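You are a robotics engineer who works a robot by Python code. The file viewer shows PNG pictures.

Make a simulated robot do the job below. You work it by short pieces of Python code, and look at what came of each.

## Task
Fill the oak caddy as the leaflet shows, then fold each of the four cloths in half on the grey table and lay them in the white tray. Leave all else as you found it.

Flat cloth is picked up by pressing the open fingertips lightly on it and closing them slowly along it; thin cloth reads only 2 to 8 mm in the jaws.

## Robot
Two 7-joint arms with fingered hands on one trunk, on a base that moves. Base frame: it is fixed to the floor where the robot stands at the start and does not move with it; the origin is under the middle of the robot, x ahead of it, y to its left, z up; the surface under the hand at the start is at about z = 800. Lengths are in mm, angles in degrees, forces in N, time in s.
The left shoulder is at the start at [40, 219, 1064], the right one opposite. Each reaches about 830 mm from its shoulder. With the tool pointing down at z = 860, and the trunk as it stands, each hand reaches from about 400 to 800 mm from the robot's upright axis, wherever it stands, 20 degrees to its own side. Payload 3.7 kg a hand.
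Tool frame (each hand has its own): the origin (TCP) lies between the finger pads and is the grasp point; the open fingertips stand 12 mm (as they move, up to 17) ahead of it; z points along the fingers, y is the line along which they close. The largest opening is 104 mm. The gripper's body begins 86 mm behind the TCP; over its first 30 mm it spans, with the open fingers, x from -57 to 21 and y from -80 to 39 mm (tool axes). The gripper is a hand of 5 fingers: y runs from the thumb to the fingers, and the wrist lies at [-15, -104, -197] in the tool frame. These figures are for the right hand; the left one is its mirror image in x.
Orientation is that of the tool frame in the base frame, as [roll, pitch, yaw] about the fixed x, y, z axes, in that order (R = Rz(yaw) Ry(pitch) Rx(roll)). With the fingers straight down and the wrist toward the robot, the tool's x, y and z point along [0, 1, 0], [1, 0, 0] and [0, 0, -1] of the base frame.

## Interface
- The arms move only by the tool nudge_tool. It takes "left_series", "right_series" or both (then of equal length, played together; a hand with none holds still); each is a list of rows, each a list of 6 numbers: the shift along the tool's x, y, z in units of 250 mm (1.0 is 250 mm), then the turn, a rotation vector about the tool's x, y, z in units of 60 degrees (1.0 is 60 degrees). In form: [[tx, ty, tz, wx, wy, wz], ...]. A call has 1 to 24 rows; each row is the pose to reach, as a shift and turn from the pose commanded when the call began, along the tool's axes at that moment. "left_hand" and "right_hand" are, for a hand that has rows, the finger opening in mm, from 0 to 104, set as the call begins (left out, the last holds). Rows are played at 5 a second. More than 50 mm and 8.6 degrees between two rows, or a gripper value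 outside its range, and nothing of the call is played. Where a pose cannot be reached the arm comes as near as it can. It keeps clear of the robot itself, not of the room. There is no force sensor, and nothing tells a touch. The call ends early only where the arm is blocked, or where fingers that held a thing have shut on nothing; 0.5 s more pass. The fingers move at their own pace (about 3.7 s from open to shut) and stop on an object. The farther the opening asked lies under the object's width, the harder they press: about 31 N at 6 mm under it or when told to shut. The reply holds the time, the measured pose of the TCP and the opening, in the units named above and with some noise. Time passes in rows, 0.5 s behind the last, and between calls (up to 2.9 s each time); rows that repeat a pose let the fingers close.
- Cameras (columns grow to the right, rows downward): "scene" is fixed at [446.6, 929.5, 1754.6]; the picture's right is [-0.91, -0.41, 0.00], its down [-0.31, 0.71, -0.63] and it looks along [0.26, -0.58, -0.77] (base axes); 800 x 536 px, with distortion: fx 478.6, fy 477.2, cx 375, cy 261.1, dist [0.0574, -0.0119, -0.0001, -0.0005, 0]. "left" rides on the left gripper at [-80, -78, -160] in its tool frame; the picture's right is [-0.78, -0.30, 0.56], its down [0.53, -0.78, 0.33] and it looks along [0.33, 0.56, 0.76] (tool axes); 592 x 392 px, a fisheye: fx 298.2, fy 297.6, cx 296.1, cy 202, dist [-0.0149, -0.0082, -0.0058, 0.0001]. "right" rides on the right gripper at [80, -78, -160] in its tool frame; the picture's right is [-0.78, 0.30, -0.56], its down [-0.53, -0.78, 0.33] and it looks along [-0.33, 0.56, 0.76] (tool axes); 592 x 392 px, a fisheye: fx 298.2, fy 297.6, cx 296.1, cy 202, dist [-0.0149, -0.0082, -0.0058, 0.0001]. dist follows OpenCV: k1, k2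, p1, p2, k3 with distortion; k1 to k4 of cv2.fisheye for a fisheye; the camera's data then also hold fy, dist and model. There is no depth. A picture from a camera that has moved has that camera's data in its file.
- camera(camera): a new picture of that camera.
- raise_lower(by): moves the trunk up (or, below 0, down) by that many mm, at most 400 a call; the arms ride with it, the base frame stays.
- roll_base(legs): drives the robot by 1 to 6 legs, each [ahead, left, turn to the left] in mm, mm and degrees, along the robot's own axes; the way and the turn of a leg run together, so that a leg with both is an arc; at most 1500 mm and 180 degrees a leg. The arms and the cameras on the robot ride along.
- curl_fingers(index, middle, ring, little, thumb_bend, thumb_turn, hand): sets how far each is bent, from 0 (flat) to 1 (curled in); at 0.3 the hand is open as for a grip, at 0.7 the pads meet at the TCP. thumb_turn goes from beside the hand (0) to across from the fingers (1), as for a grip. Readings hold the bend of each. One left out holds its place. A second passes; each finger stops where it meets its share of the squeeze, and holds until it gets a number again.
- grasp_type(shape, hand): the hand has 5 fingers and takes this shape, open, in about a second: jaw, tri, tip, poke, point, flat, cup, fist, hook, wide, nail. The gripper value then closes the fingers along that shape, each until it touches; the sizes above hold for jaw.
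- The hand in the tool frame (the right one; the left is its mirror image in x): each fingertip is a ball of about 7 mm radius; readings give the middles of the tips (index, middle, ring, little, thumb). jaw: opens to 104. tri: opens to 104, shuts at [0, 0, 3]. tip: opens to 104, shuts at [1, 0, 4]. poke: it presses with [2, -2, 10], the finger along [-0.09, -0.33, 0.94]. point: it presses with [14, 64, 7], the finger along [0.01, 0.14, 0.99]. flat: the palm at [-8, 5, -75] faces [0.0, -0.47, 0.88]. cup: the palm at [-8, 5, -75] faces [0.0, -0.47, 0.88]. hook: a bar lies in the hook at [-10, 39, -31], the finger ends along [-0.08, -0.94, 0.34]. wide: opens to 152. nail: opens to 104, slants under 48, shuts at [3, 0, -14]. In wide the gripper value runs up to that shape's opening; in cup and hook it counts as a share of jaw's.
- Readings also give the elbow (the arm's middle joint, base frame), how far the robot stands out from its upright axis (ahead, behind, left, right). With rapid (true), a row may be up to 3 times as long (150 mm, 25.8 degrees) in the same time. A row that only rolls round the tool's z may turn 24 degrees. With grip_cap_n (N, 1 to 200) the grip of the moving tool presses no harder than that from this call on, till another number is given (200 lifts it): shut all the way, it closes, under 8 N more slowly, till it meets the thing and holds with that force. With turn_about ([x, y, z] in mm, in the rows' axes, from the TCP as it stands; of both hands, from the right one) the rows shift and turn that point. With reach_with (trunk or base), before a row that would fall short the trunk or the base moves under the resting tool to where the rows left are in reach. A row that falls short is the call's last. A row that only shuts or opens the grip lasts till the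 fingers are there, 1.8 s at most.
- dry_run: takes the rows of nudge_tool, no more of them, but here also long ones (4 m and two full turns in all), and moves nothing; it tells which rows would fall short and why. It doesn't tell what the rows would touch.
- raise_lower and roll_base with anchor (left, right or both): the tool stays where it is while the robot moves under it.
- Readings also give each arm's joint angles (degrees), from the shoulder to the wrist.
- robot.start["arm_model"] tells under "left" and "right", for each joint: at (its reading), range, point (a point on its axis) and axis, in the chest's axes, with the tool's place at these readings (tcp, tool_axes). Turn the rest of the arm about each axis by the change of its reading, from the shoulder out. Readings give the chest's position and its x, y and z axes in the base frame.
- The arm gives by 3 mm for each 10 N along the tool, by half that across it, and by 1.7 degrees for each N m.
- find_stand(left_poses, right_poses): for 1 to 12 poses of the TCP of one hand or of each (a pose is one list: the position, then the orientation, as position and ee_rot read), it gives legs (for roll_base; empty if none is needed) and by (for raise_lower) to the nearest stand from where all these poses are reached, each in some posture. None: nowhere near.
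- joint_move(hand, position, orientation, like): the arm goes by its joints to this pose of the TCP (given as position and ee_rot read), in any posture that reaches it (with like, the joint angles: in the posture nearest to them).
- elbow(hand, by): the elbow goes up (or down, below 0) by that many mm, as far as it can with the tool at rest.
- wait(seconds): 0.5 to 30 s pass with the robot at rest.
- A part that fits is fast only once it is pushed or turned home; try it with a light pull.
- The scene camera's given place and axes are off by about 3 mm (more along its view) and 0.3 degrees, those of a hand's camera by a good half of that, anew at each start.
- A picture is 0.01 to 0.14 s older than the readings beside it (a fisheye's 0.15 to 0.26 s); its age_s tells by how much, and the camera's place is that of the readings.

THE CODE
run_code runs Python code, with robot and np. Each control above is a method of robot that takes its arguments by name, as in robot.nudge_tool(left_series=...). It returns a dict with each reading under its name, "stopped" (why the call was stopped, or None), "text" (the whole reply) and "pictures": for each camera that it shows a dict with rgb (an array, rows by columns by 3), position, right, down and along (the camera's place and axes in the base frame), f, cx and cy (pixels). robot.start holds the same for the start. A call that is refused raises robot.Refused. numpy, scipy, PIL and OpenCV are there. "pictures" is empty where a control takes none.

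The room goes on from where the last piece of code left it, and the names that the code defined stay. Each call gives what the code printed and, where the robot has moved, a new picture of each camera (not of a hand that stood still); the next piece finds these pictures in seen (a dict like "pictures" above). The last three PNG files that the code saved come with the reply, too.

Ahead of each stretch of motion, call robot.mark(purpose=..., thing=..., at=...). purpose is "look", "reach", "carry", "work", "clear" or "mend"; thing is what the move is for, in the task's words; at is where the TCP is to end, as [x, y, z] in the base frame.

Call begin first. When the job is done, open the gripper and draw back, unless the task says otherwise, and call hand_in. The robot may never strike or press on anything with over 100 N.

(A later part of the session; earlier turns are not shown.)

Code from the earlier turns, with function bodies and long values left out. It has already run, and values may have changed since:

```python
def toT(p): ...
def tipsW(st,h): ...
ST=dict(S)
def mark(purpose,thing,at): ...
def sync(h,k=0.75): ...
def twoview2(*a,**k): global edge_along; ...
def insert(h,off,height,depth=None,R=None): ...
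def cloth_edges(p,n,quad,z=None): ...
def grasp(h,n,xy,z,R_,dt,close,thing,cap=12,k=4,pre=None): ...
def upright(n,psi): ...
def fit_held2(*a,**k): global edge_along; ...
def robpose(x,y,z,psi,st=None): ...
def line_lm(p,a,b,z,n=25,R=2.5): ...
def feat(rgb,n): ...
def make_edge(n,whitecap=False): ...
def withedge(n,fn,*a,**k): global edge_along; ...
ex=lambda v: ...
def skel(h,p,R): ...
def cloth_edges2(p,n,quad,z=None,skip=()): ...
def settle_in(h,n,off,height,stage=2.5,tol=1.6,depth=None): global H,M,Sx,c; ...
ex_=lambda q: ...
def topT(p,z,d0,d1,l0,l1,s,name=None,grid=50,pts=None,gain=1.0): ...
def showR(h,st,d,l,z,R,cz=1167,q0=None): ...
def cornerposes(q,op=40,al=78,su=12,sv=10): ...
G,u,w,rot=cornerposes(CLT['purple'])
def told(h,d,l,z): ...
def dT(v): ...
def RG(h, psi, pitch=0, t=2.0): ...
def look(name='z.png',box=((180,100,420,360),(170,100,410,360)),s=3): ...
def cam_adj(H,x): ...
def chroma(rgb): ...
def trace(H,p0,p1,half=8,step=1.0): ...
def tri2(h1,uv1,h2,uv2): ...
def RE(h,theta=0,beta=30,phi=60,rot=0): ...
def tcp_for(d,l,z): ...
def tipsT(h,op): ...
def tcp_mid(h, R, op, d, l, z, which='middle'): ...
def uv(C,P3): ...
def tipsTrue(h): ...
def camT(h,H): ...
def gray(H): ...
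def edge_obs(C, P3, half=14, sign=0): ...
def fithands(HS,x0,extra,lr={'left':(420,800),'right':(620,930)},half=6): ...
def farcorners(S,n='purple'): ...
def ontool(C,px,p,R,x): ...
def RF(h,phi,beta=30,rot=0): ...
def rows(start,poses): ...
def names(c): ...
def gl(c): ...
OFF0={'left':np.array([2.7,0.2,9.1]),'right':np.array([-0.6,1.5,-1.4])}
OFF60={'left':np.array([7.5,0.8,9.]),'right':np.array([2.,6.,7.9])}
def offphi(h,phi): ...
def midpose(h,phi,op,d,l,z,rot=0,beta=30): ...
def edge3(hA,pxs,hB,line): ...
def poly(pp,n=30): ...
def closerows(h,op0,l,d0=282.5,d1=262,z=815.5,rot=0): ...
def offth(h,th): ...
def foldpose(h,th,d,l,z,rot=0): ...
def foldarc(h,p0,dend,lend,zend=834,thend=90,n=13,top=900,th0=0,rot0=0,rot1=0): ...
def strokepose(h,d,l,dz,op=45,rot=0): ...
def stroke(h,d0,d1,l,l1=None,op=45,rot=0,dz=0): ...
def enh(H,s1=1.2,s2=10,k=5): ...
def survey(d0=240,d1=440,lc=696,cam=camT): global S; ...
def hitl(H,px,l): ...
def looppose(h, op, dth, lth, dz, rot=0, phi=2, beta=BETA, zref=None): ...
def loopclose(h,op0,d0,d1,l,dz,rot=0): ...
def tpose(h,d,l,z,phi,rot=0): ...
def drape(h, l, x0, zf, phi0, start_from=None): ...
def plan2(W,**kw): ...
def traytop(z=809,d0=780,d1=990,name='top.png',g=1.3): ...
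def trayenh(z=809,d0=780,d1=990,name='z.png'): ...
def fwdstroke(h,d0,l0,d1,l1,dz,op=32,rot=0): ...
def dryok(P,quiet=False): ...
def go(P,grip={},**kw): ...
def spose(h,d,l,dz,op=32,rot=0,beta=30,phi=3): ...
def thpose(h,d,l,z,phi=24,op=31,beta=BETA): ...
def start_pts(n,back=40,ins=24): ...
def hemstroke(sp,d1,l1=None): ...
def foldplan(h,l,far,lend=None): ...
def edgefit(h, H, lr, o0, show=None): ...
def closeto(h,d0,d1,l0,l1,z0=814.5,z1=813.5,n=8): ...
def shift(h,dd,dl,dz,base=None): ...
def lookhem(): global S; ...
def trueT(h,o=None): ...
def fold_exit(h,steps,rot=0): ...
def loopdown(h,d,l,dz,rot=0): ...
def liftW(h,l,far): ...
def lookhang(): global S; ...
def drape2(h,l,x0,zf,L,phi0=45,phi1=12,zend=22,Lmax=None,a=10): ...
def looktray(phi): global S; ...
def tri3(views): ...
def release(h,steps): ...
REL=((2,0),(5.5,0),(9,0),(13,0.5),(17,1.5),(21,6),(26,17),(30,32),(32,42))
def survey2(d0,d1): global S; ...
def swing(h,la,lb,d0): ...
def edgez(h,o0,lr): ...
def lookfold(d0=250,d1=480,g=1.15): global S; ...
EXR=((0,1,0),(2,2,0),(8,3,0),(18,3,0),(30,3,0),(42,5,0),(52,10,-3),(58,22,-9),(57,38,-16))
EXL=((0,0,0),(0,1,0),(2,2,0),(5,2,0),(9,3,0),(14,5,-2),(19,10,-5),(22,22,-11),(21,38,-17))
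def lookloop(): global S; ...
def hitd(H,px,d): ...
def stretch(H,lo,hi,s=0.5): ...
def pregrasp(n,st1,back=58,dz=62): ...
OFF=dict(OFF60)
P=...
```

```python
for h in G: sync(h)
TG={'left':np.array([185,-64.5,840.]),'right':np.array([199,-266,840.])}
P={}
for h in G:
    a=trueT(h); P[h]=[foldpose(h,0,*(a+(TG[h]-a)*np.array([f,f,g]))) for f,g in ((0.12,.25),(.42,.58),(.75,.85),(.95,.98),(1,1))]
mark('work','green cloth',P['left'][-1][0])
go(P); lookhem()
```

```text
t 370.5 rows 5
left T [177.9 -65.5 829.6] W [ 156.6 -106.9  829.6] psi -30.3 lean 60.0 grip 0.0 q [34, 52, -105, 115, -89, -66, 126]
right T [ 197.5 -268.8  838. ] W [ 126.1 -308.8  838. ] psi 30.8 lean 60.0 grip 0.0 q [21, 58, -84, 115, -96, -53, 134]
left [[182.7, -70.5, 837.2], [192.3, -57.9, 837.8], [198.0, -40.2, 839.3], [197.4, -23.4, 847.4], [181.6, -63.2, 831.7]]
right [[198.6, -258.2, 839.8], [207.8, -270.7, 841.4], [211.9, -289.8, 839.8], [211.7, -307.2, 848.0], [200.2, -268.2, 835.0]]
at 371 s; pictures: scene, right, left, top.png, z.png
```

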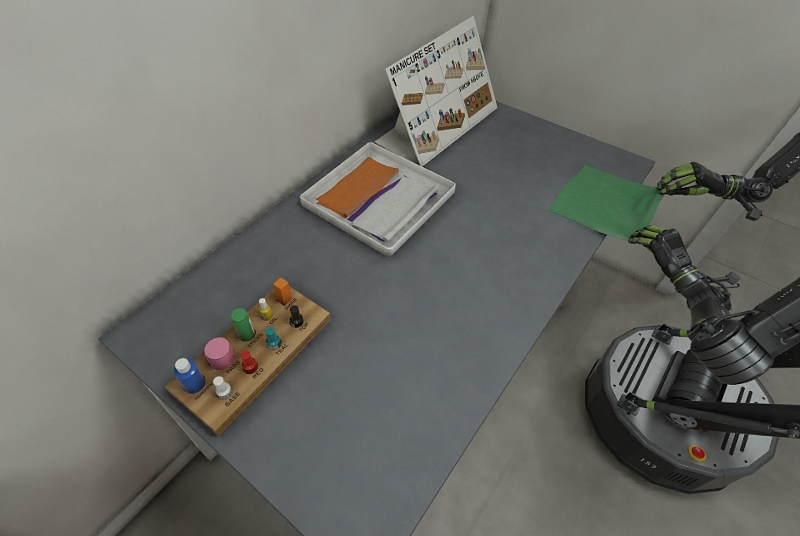

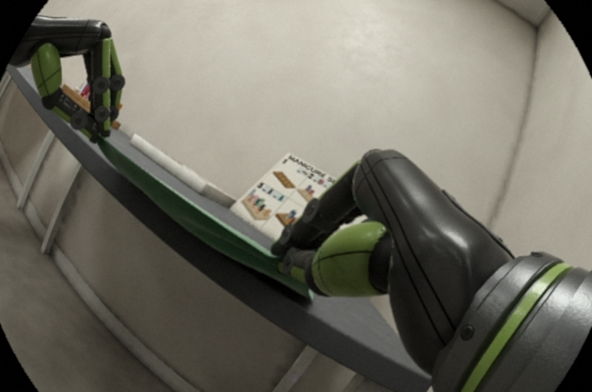

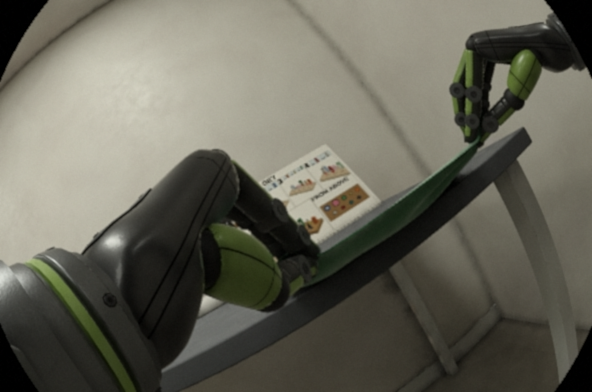

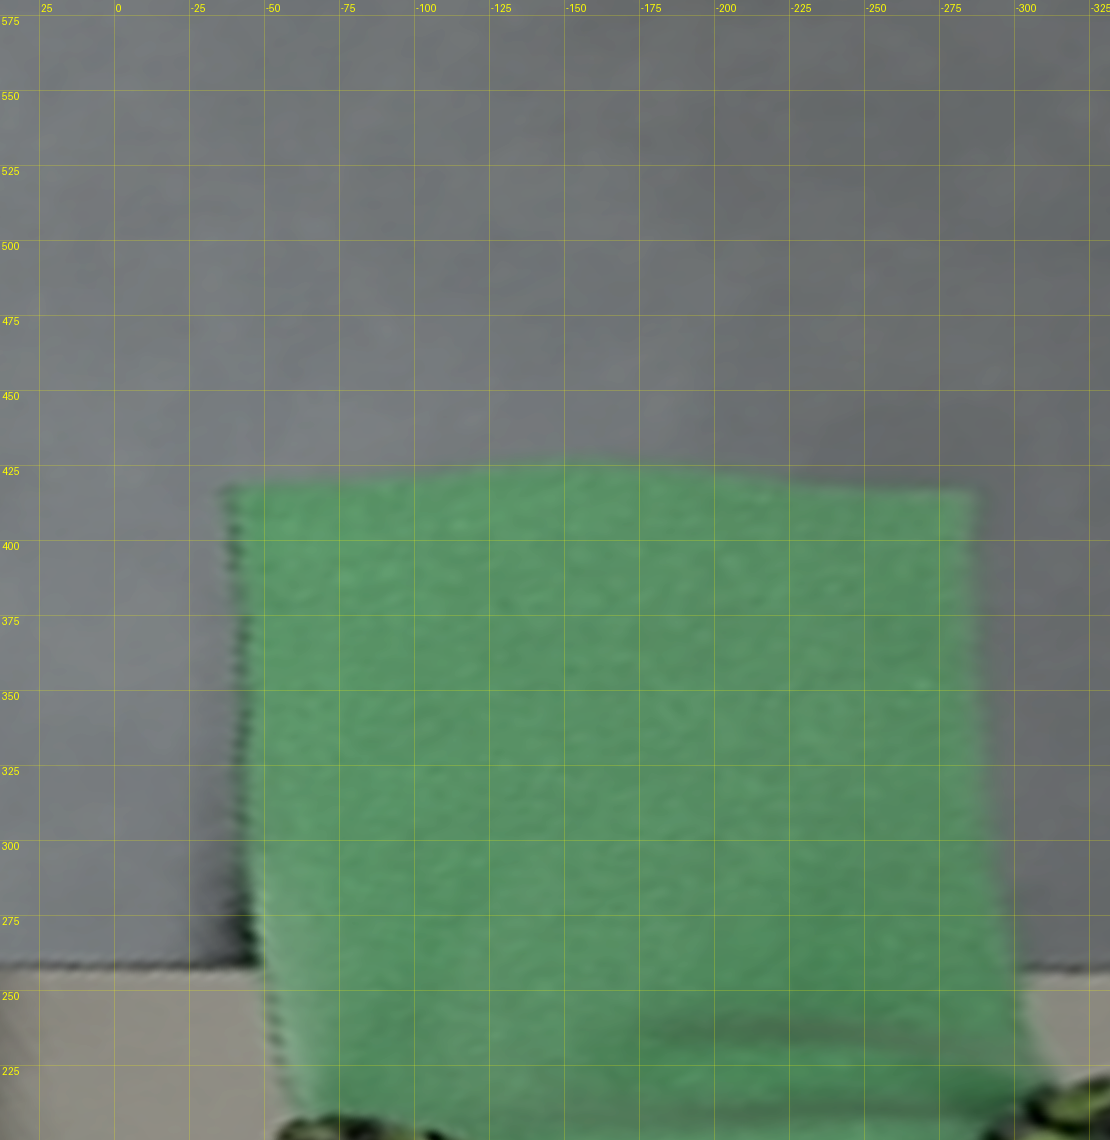

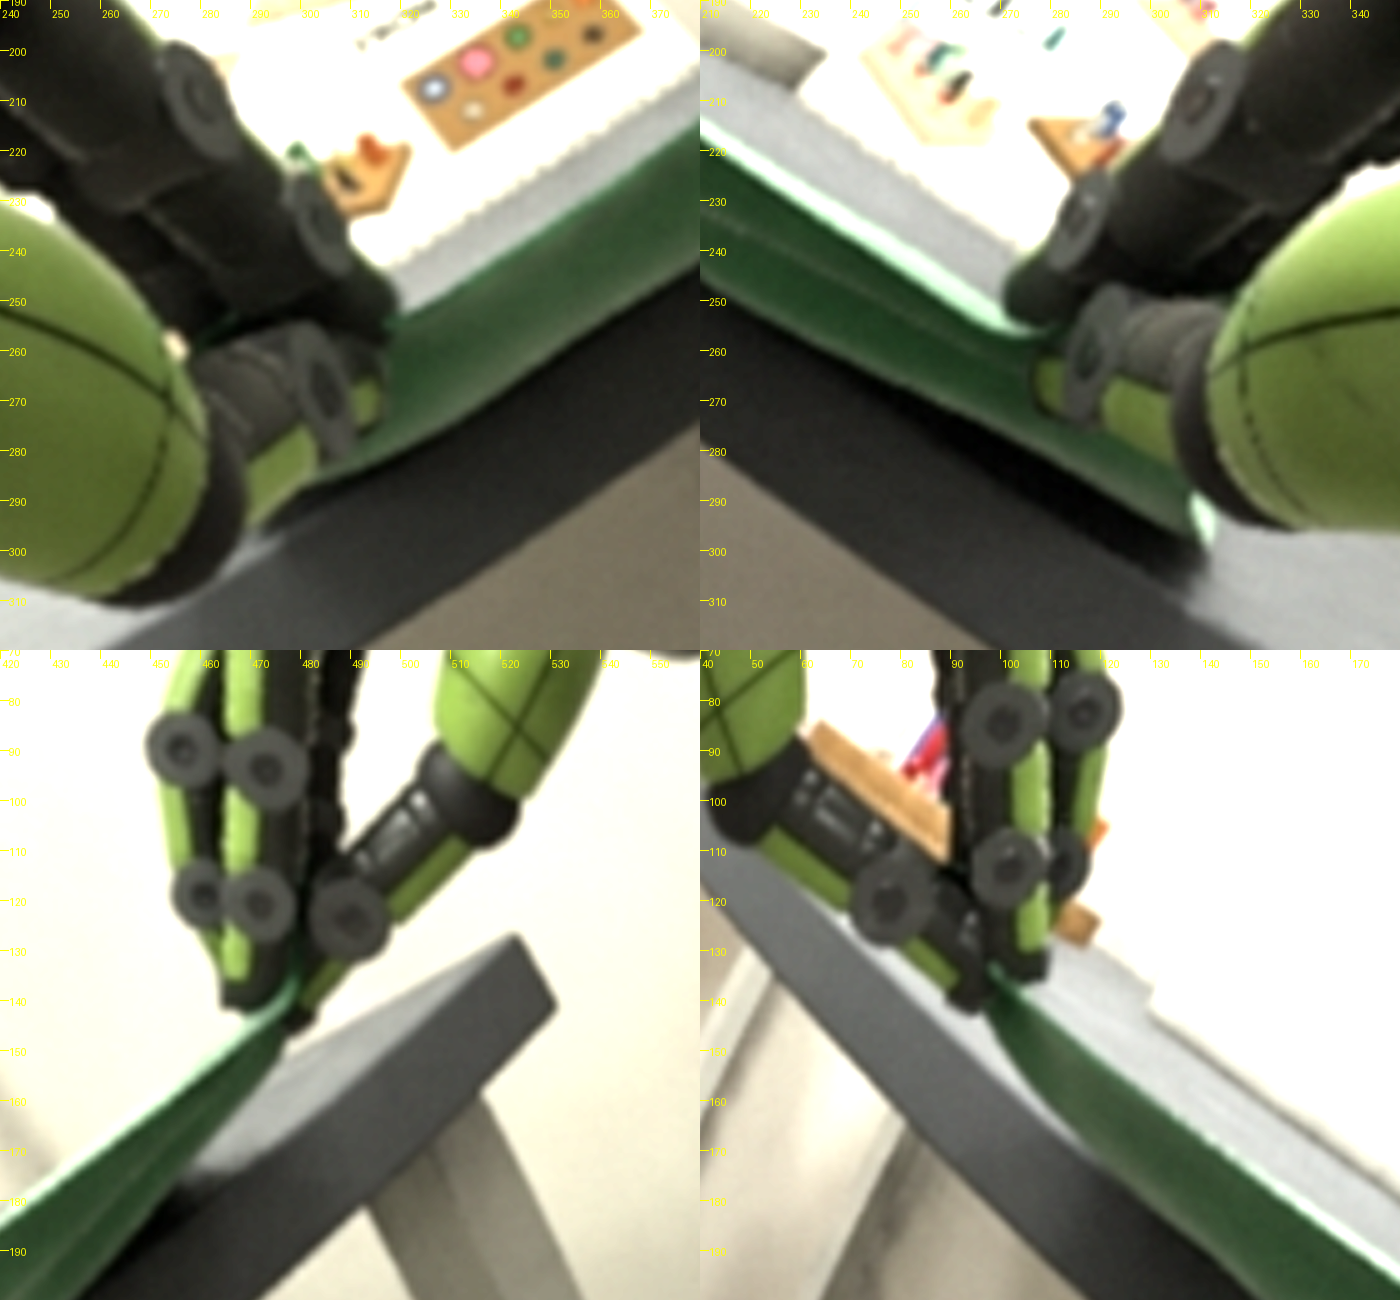

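```python
for h in G: sync(h)
END={'left':(392,-60.5),'right':(386,-261)}
P={h:foldarc(h,trueT(h),END[h][0],END[h][1],top=903,rot1=1.0) for h in G}
mark('work','green cloth',P['left'][-1][0])
go(P); OFF=dict(OFF0); lookfold()
```

```text
t 373.6 rows 13
left T [390.  -60.9 828.2] W [ 363.4 -154.1  828.2] psi -15.4 lean 41.7 grip 0.0 q [83, 26, -110, 57, 127, -47, 18]
right T [ 386.5 -262.   835.7] W [ 311.  -348.3  835.7] psi 17.4 lean 41.5 grip 0.0 q [80, 28, -102, 56, 120, -53, 15]
left [[391.8, -67.8, 834.0], [390.5, -53.9, 826.3], [391.7, -36.2, 820.6], [399.6, -19.2, 821.2], [387.9, -60.2, 836.2]]
right [[386.7, -252.0, 833.9], [389.5, -263.1, 822.4], [386.0, -284.1, 820.9], [394.5, -301.3, 821.1], [383.8, -262.4, 830.9]]
at 375 s; pictures: scene, right, left, top.png, z.png, t2.png
```

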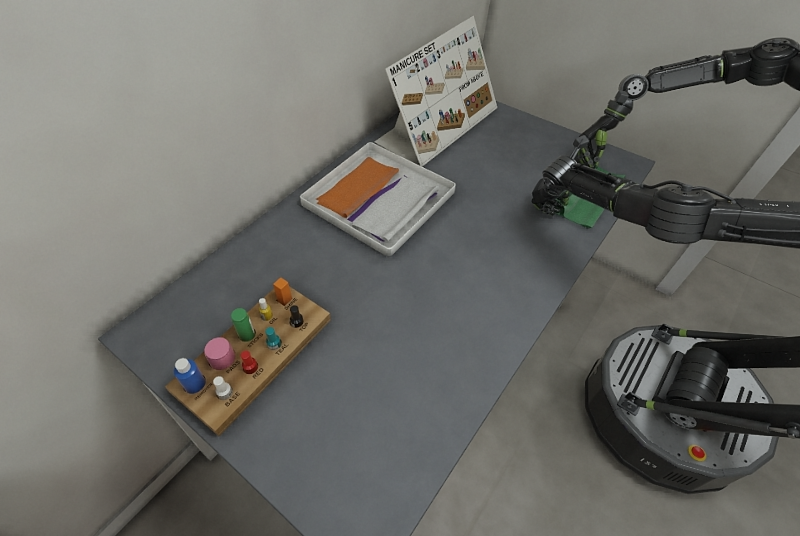

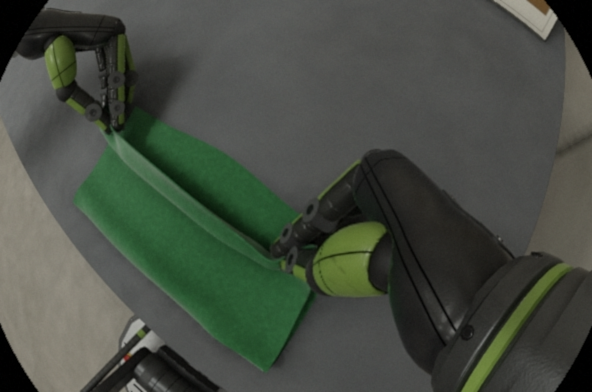

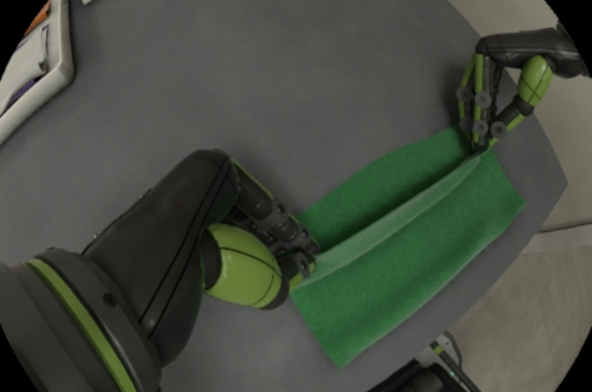

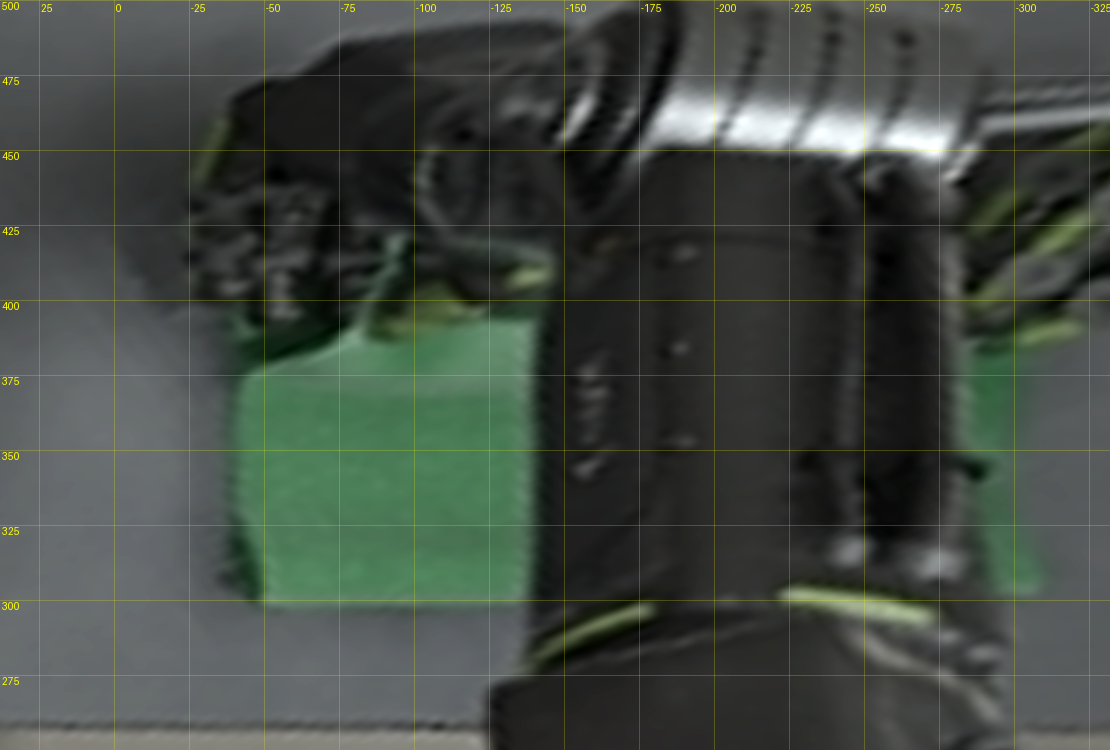

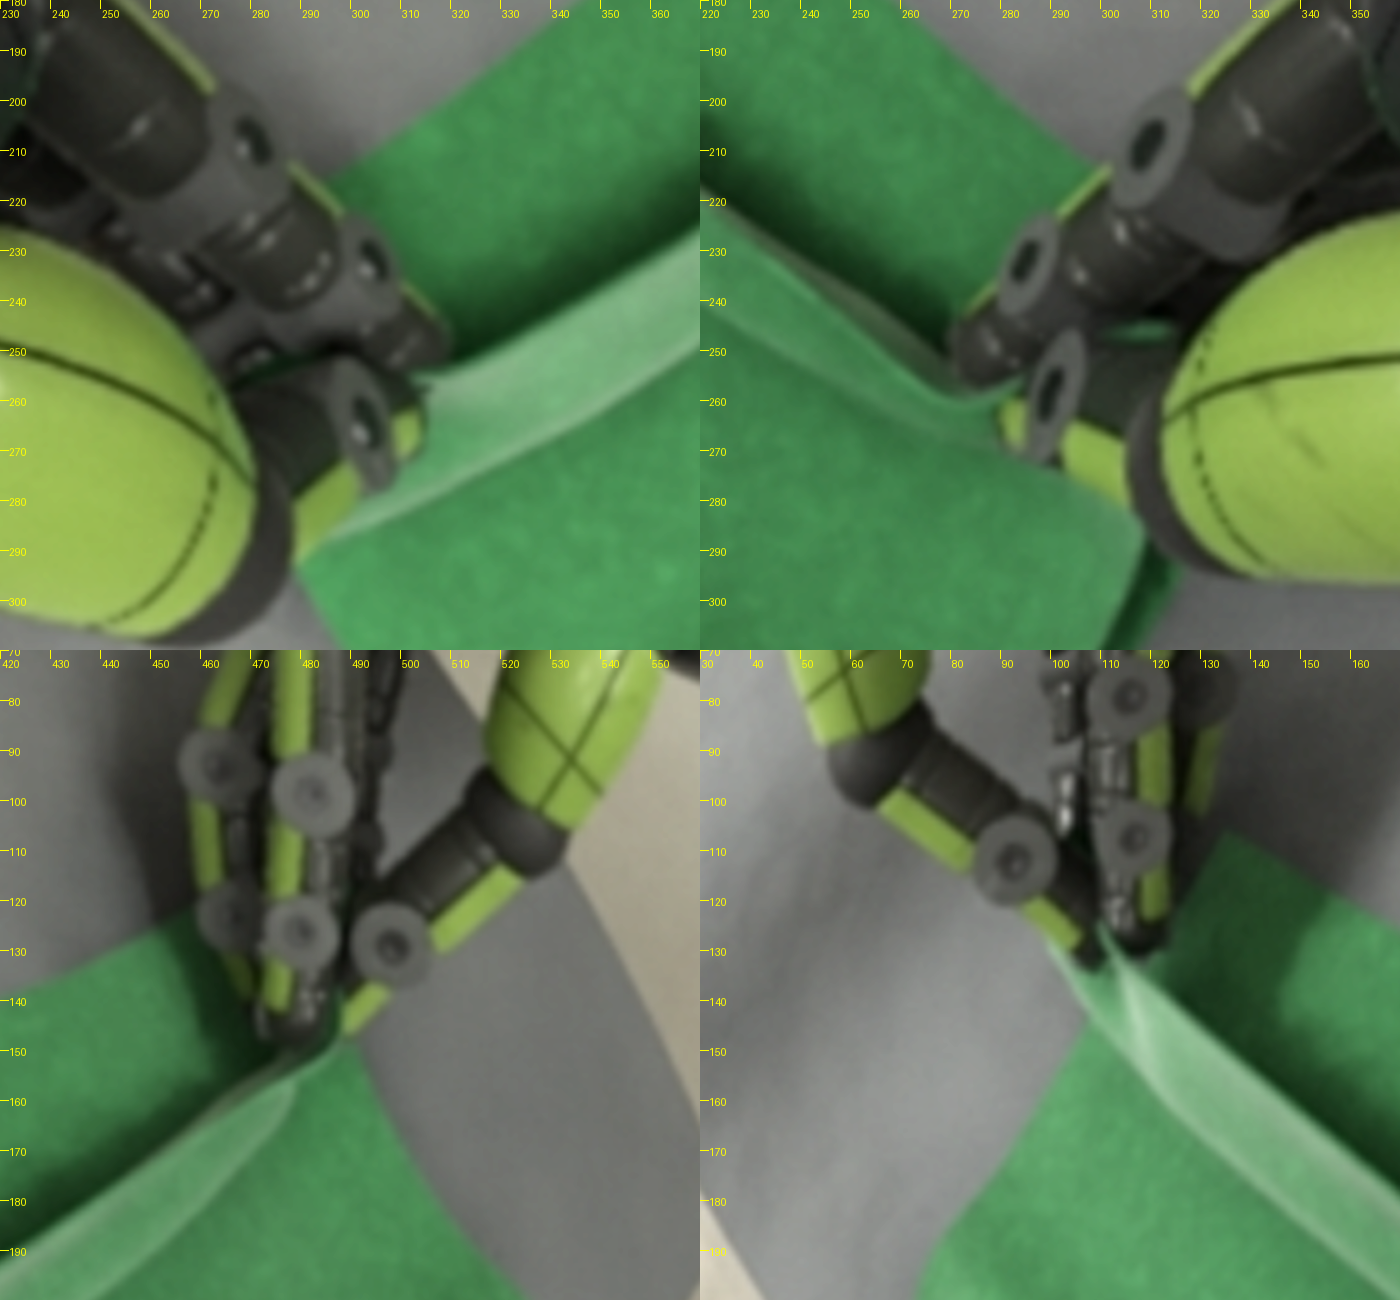

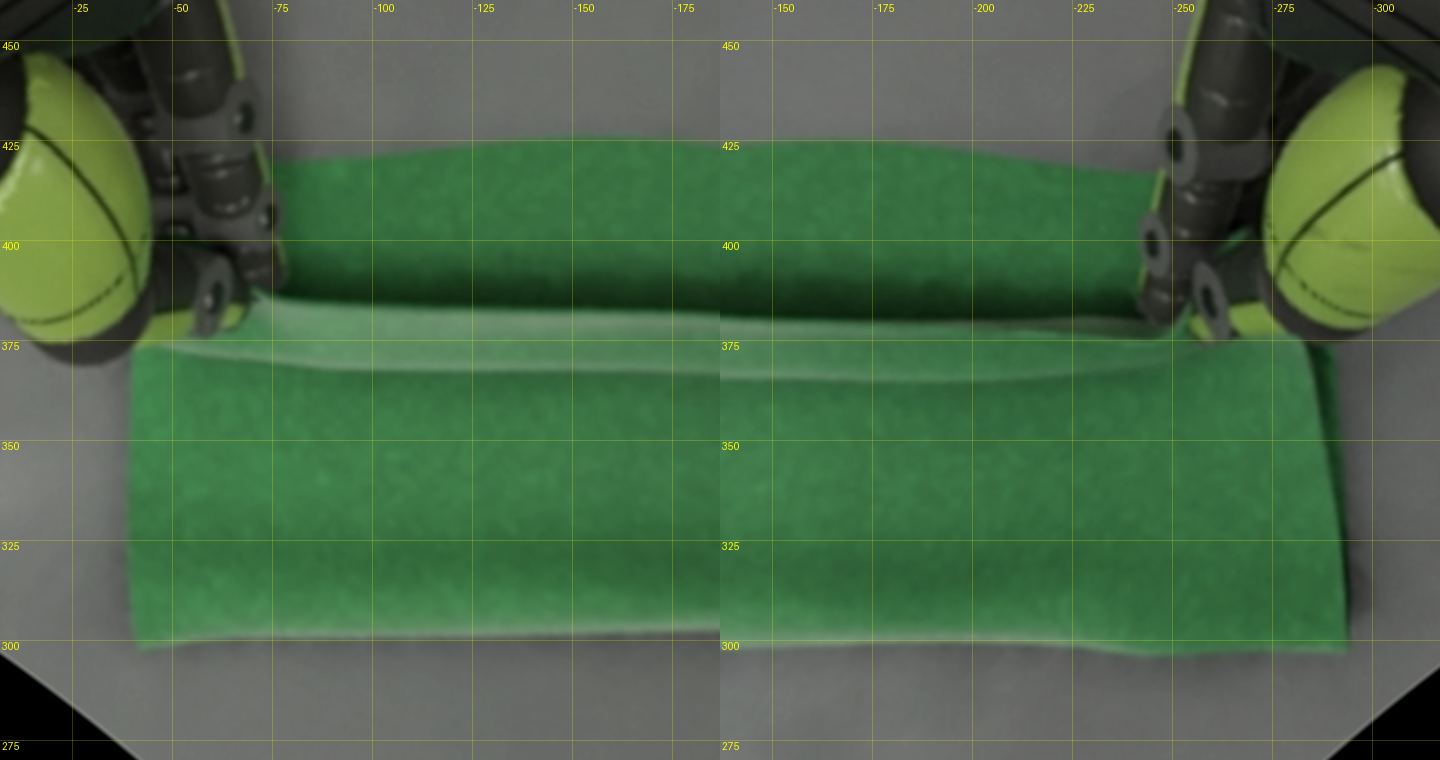

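```python
EXM=((0,1,0),(2,2,0),(6,3,0),(13,3,0),(21,3,0),(29,5,-2),(35,10,-5),(39,22,-11),(38,38,-17))
P={'left':fold_exit('left',EXL,1.0),'right':fold_exit('right',EXM,1.0)}
print(dryok(P))
mark('clear','green cloth',P['left'][-1][0])
go(P,{'left':22,'right':22}); lookfold()
```

```text
every row is in reach

True
t 379.3 rows 9
left T [411.2 -60.2 865.6] W [ 384.1 -158.6  865.6] psi -14.1 lean 30.2 grip 22.8 q [90, 31, -117, 72, 117, -29, 24]
right T [ 425.7 -262.9  873.9] W [ 348.8 -358.7  873.9] psi 15.8 lean 29.9 grip 23.4 q [84, 32, -103, 65, 114, -38, 16]
left [[429.9, -72.0, 868.9], [431.8, -56.0, 859.6], [435.4, -40.5, 855.0], [443.2, -22.5, 858.7], [394.8, -57.0, 872.3]]
right [[440.4, -250.1, 869.9], [442.7, -264.8, 861.7], [447.1, -279.8, 857.2], [454.4, -298.2, 859.4], [405.1, -265.6, 872.6]]
at 379 s; pictures: scene, right, left, top.png, z.png, t2.png
```

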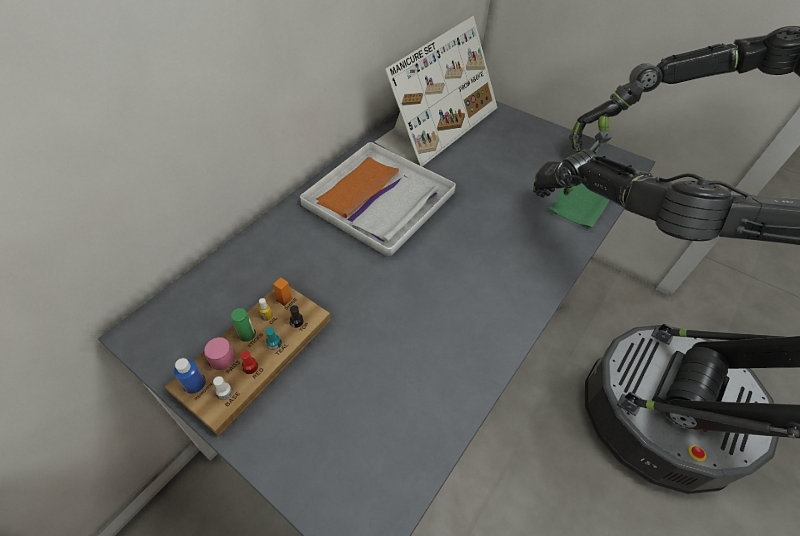

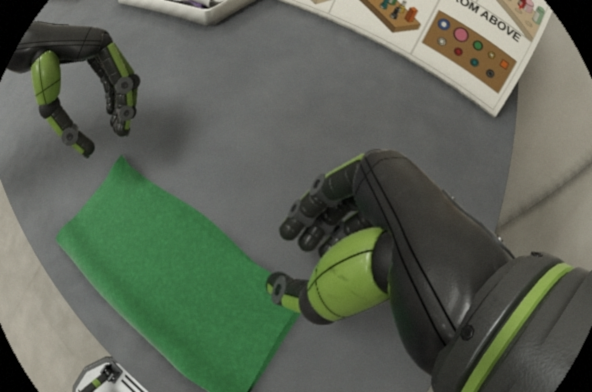

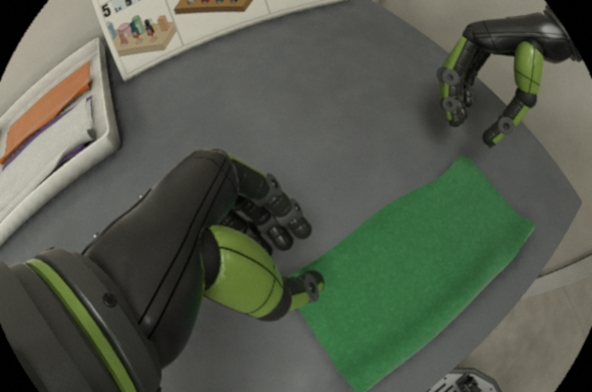

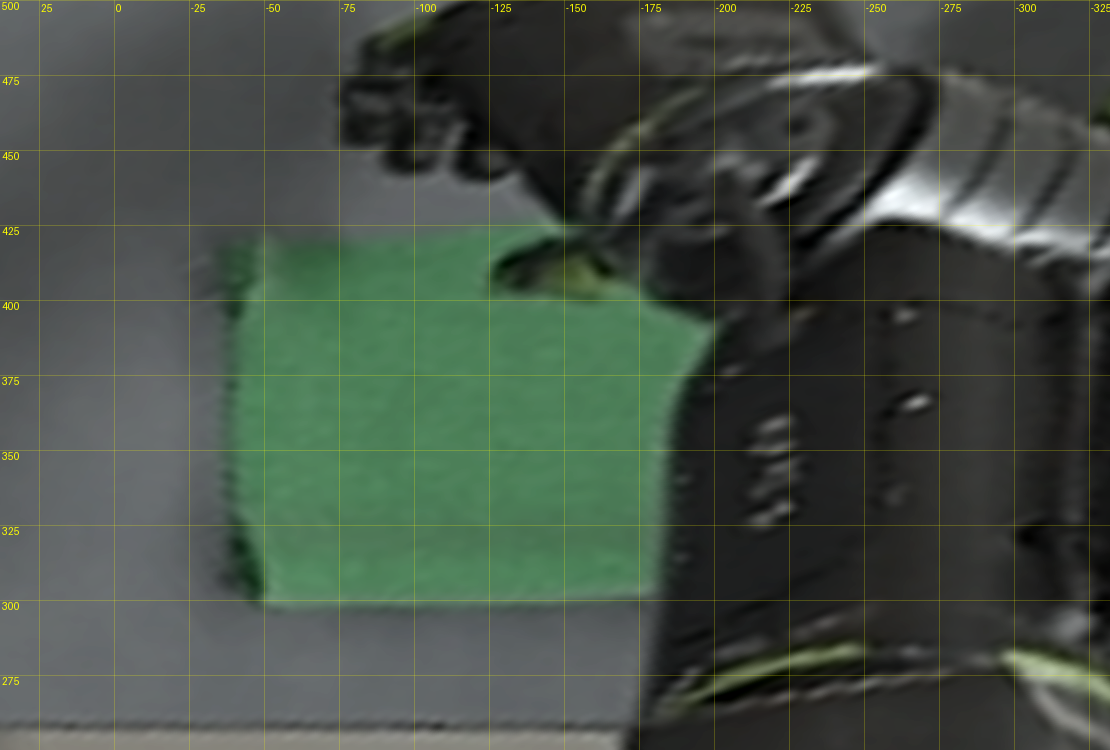

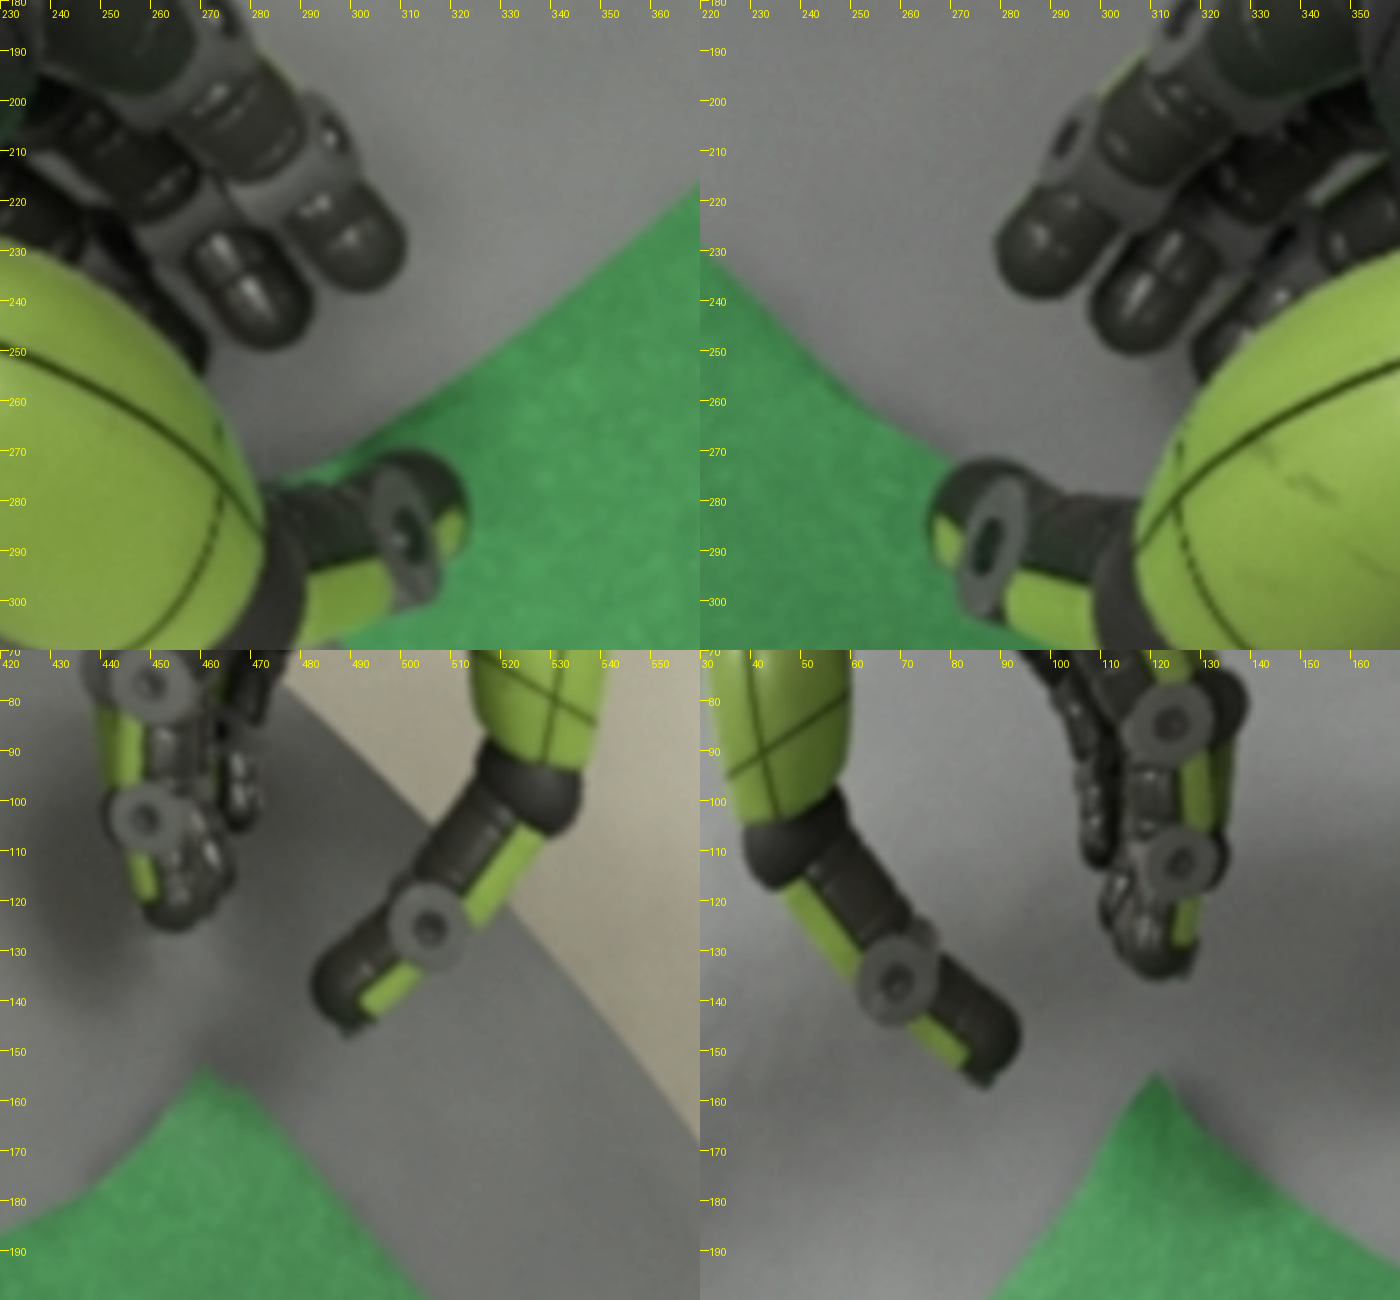

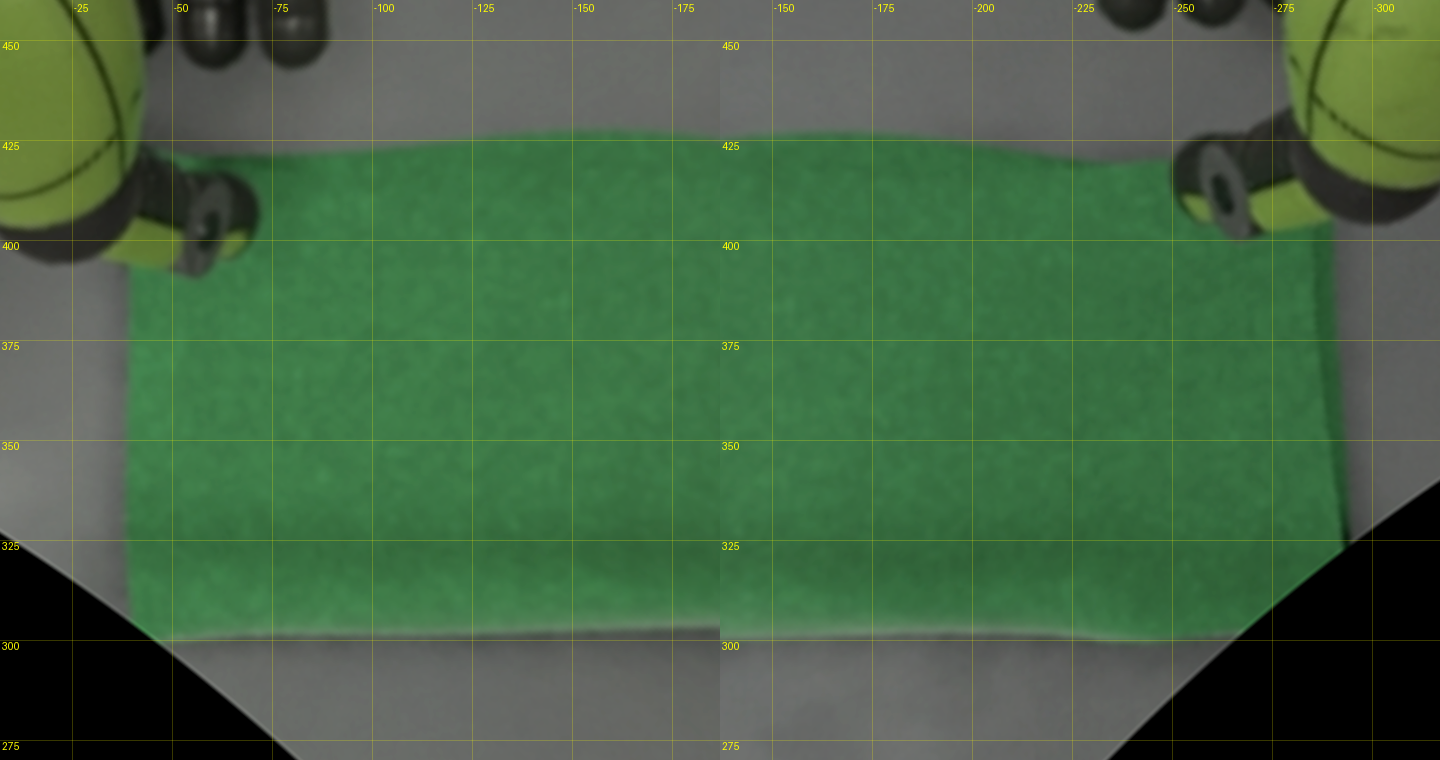

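```python
rot=0
LP={'left':(287,-60.5,1.0),'right':(286,-270.5,1.8)}
W={h:[looppose(h,45,LP[h][0],LP[h][1],LP[h][2]+34,rot),looppose(h,45,LP[h][0],LP[h][1],LP[h][2],rot)] for h in G}
P=plan2(W,rnd=22)
print(len(P['left']),[np.round(toT(p[0])).tolist() for p in P['left']])
mark('reach','green cloth',P['left'][-1][0])
go(P,{'left':45,'right':45}); lookloop()
for h in G: print(h,np.round([toT(p)+OFF0[h] for p in tipsW(ST,h)],1).tolist())
```

```text
7 [[401.0, -62.0, 863.0], [381.0, -64.0, 858.0], [362.0, -66.0, 854.0], [342.0, -68.0, 849.0], [322.0, -70.0, 842.0], [312.0, -71.0, 818.0], [312.0, -71.0, 808.0]]
t 381.1 rows 7
left T [312.6 -71.1 808.6] W [ 285.9 -145.1  808.6] psi -20.0 lean 2.2 grip 44.4 q [91, 30, -125, 106, 31, -45, 91]
right T [ 315.2 -261.7  816.3] W [ 241.9 -330.6  816.3] psi 20.1 lean 2.1 grip 44.7 q [88, 37, -120, 107, 33, -44, 81]
left [[341.1, -86.7, 811.7], [346.1, -71.5, 812.5], [352.3, -54.3, 814.7], [359.0, -41.5, 827.9], [287.9, -60.9, 810.7]]
right [[340.1, -244.5, 811.7], [345.8, -261.0, 812.3], [351.6, -275.0, 815.6], [358.2, -289.7, 828.1], [286.3, -270.9, 811.4]]
at 381 s; pictures: scene, right, left, top.png, z.png
```

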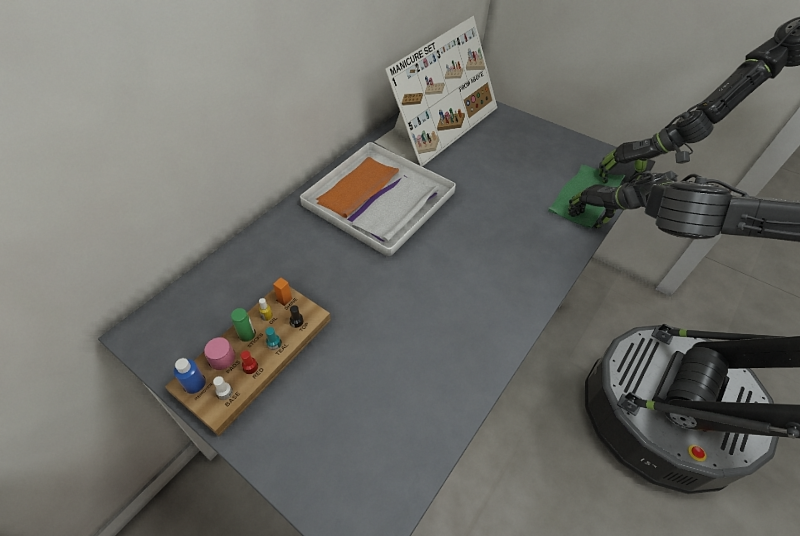

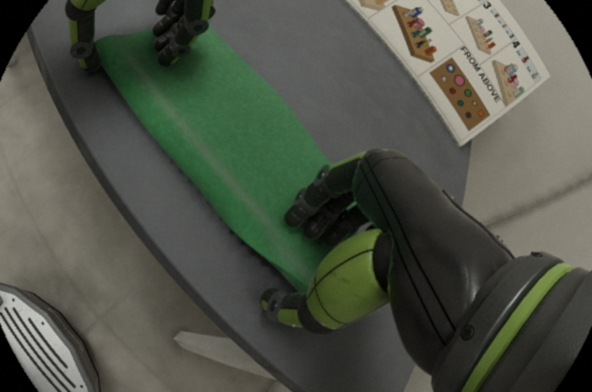

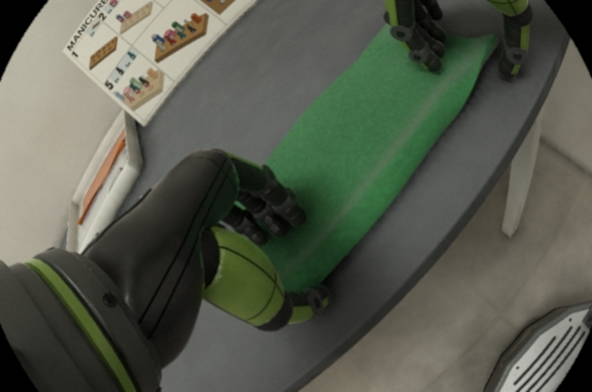

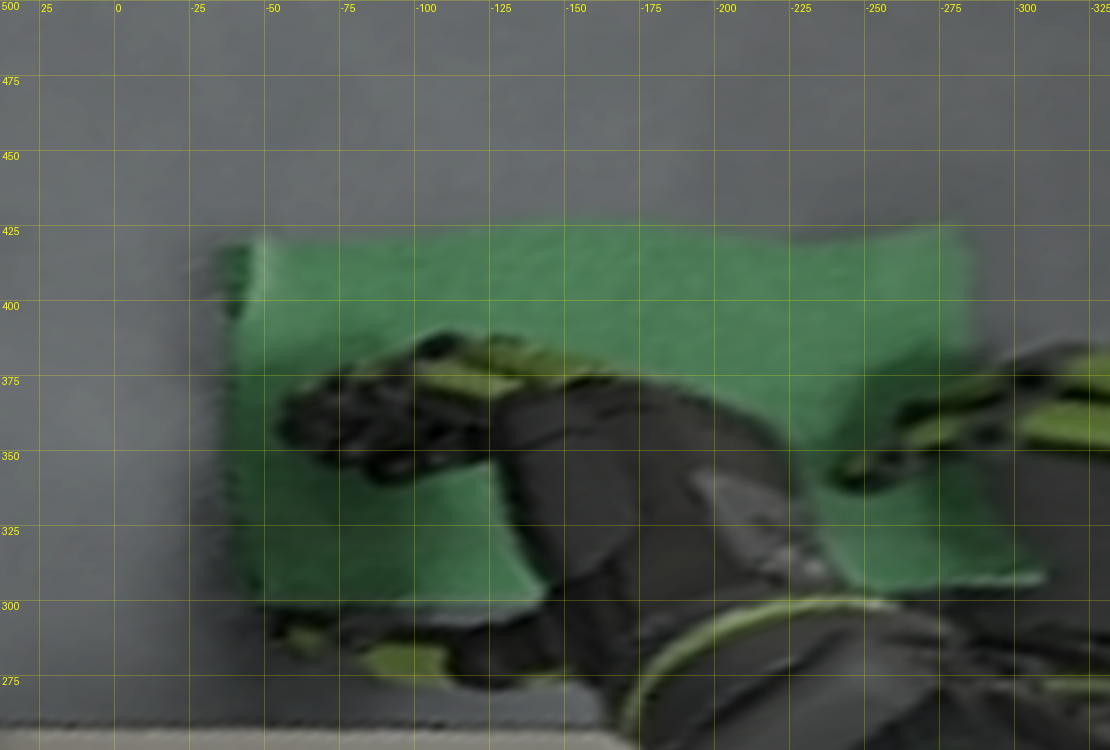

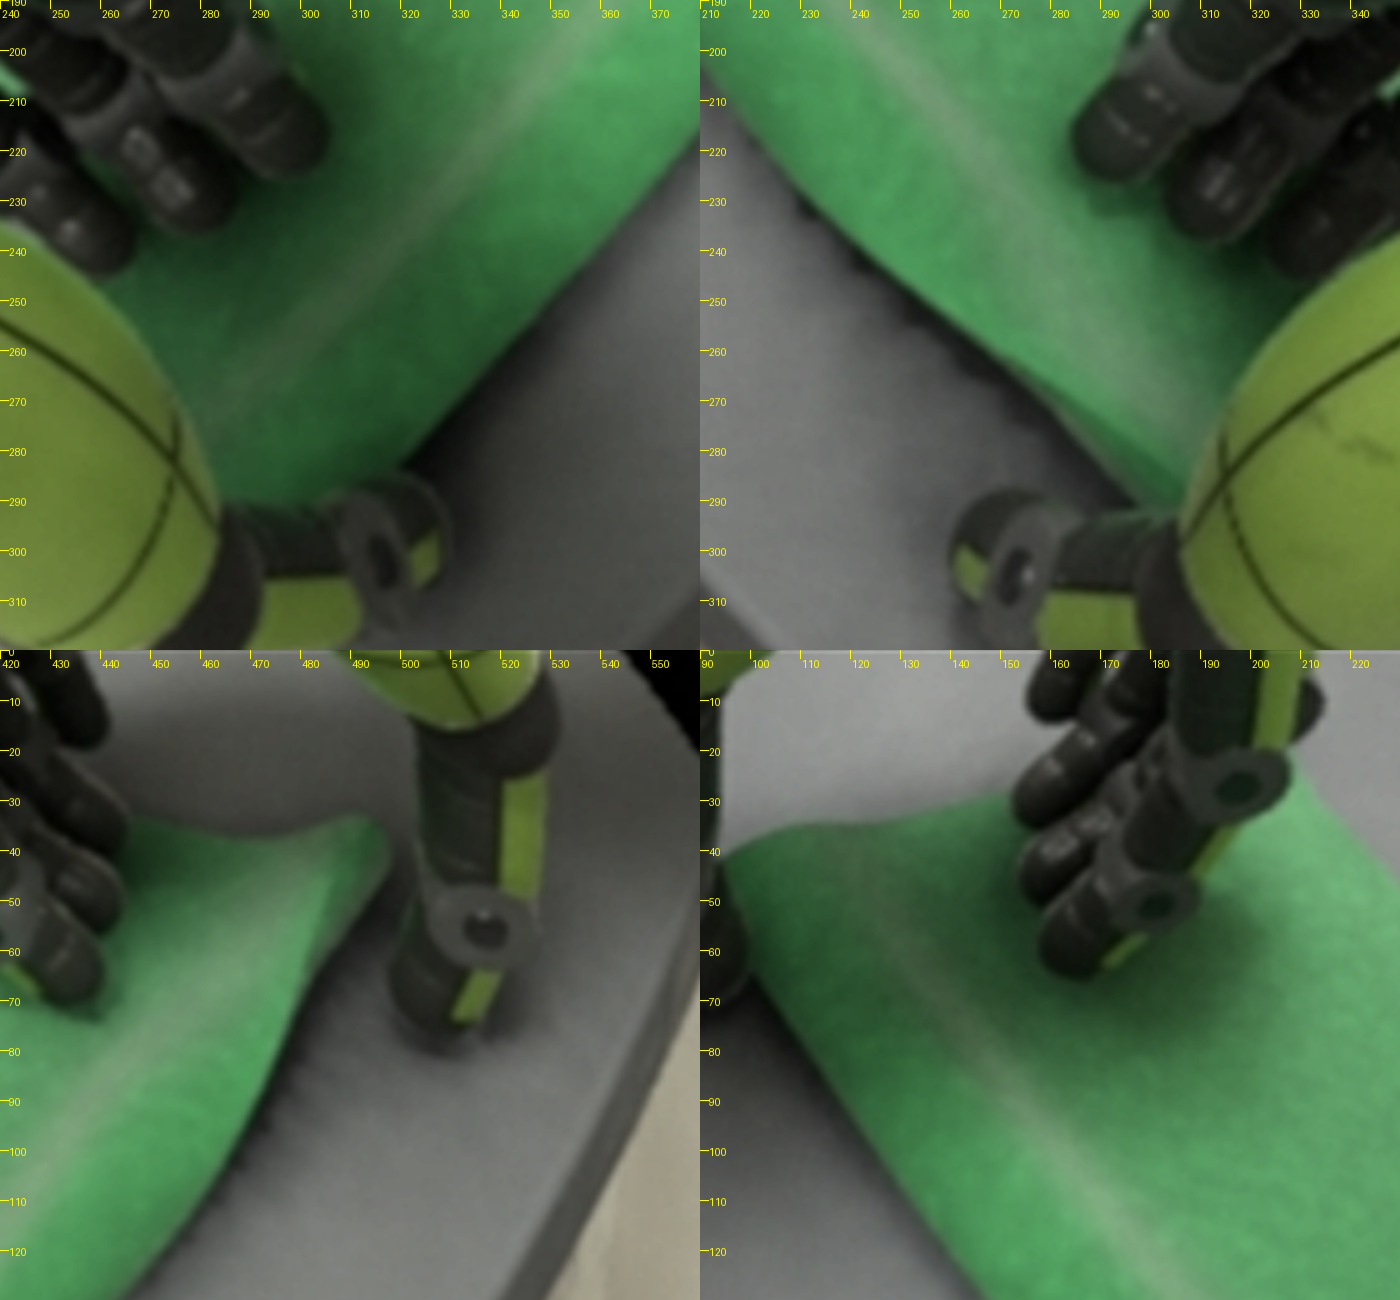

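```python
P={'left':loopclose('left',45,287,296,-60.5,1.5),'right':loopclose('right',45,286.5,299,-270.5,2.8)}
for h in G: P[h].append(P[h][-1])
mark('reach','green cloth',P['left'][-1][0])
go(P,{'left':0,'right':0}); lookloop()
for h in G: print(h,np.round([toT(p)+OFF0[h] for p in tipsW(ST,h)],1).tolist(), ST[h+'_fingertips'])
```

```text
! right off by [1.5 0.  2.4] 0.3 deg
t 383.5 rows 10
left T [300.6 -64.8 809.9] W [ 275.8 -136.1  809.9] psi -20.1 lean 2.2 grip 0.0 q [91, 33, -125, 109, 29, -46, 92]
right T [ 308.  -269.1  818.6] W [ 233.2 -336.   818.6] psi 20.1 lean 2.3 grip 0.0 q [88, 39, -120, 109, 32, -44, 81]
left [[304.0, -72.5, 813.3], [310.7, -55.1, 812.5], [311.4, -37.9, 815.7], [319.5, -24.9, 827.7], [294.8, -61.8, 811.8]] [[-7.2, 3.2, 3.3], [11.5, 3.5, 4.0], [27.9, -1.6, 0.4], [42.8, 2.0, -11.5], [-0.3, -9.2, 4.3]]
right [[311.7, -259.7, 812.2], [314.4, -275.9, 812.2], [316.7, -293.0, 815.8], [322.7, -307.5, 828.9], [298.7, -269.6, 811.6]] [[5.9, 6.5, 5.3], [-10.2, 3.5, 5.1], [-27.1, -0.1, 1.3], [-42.7, 1.1, -11.7], [1.1, -9.1, 5.2]]
at 384 s; pictures: scene, right, left, top.png, z.png
```

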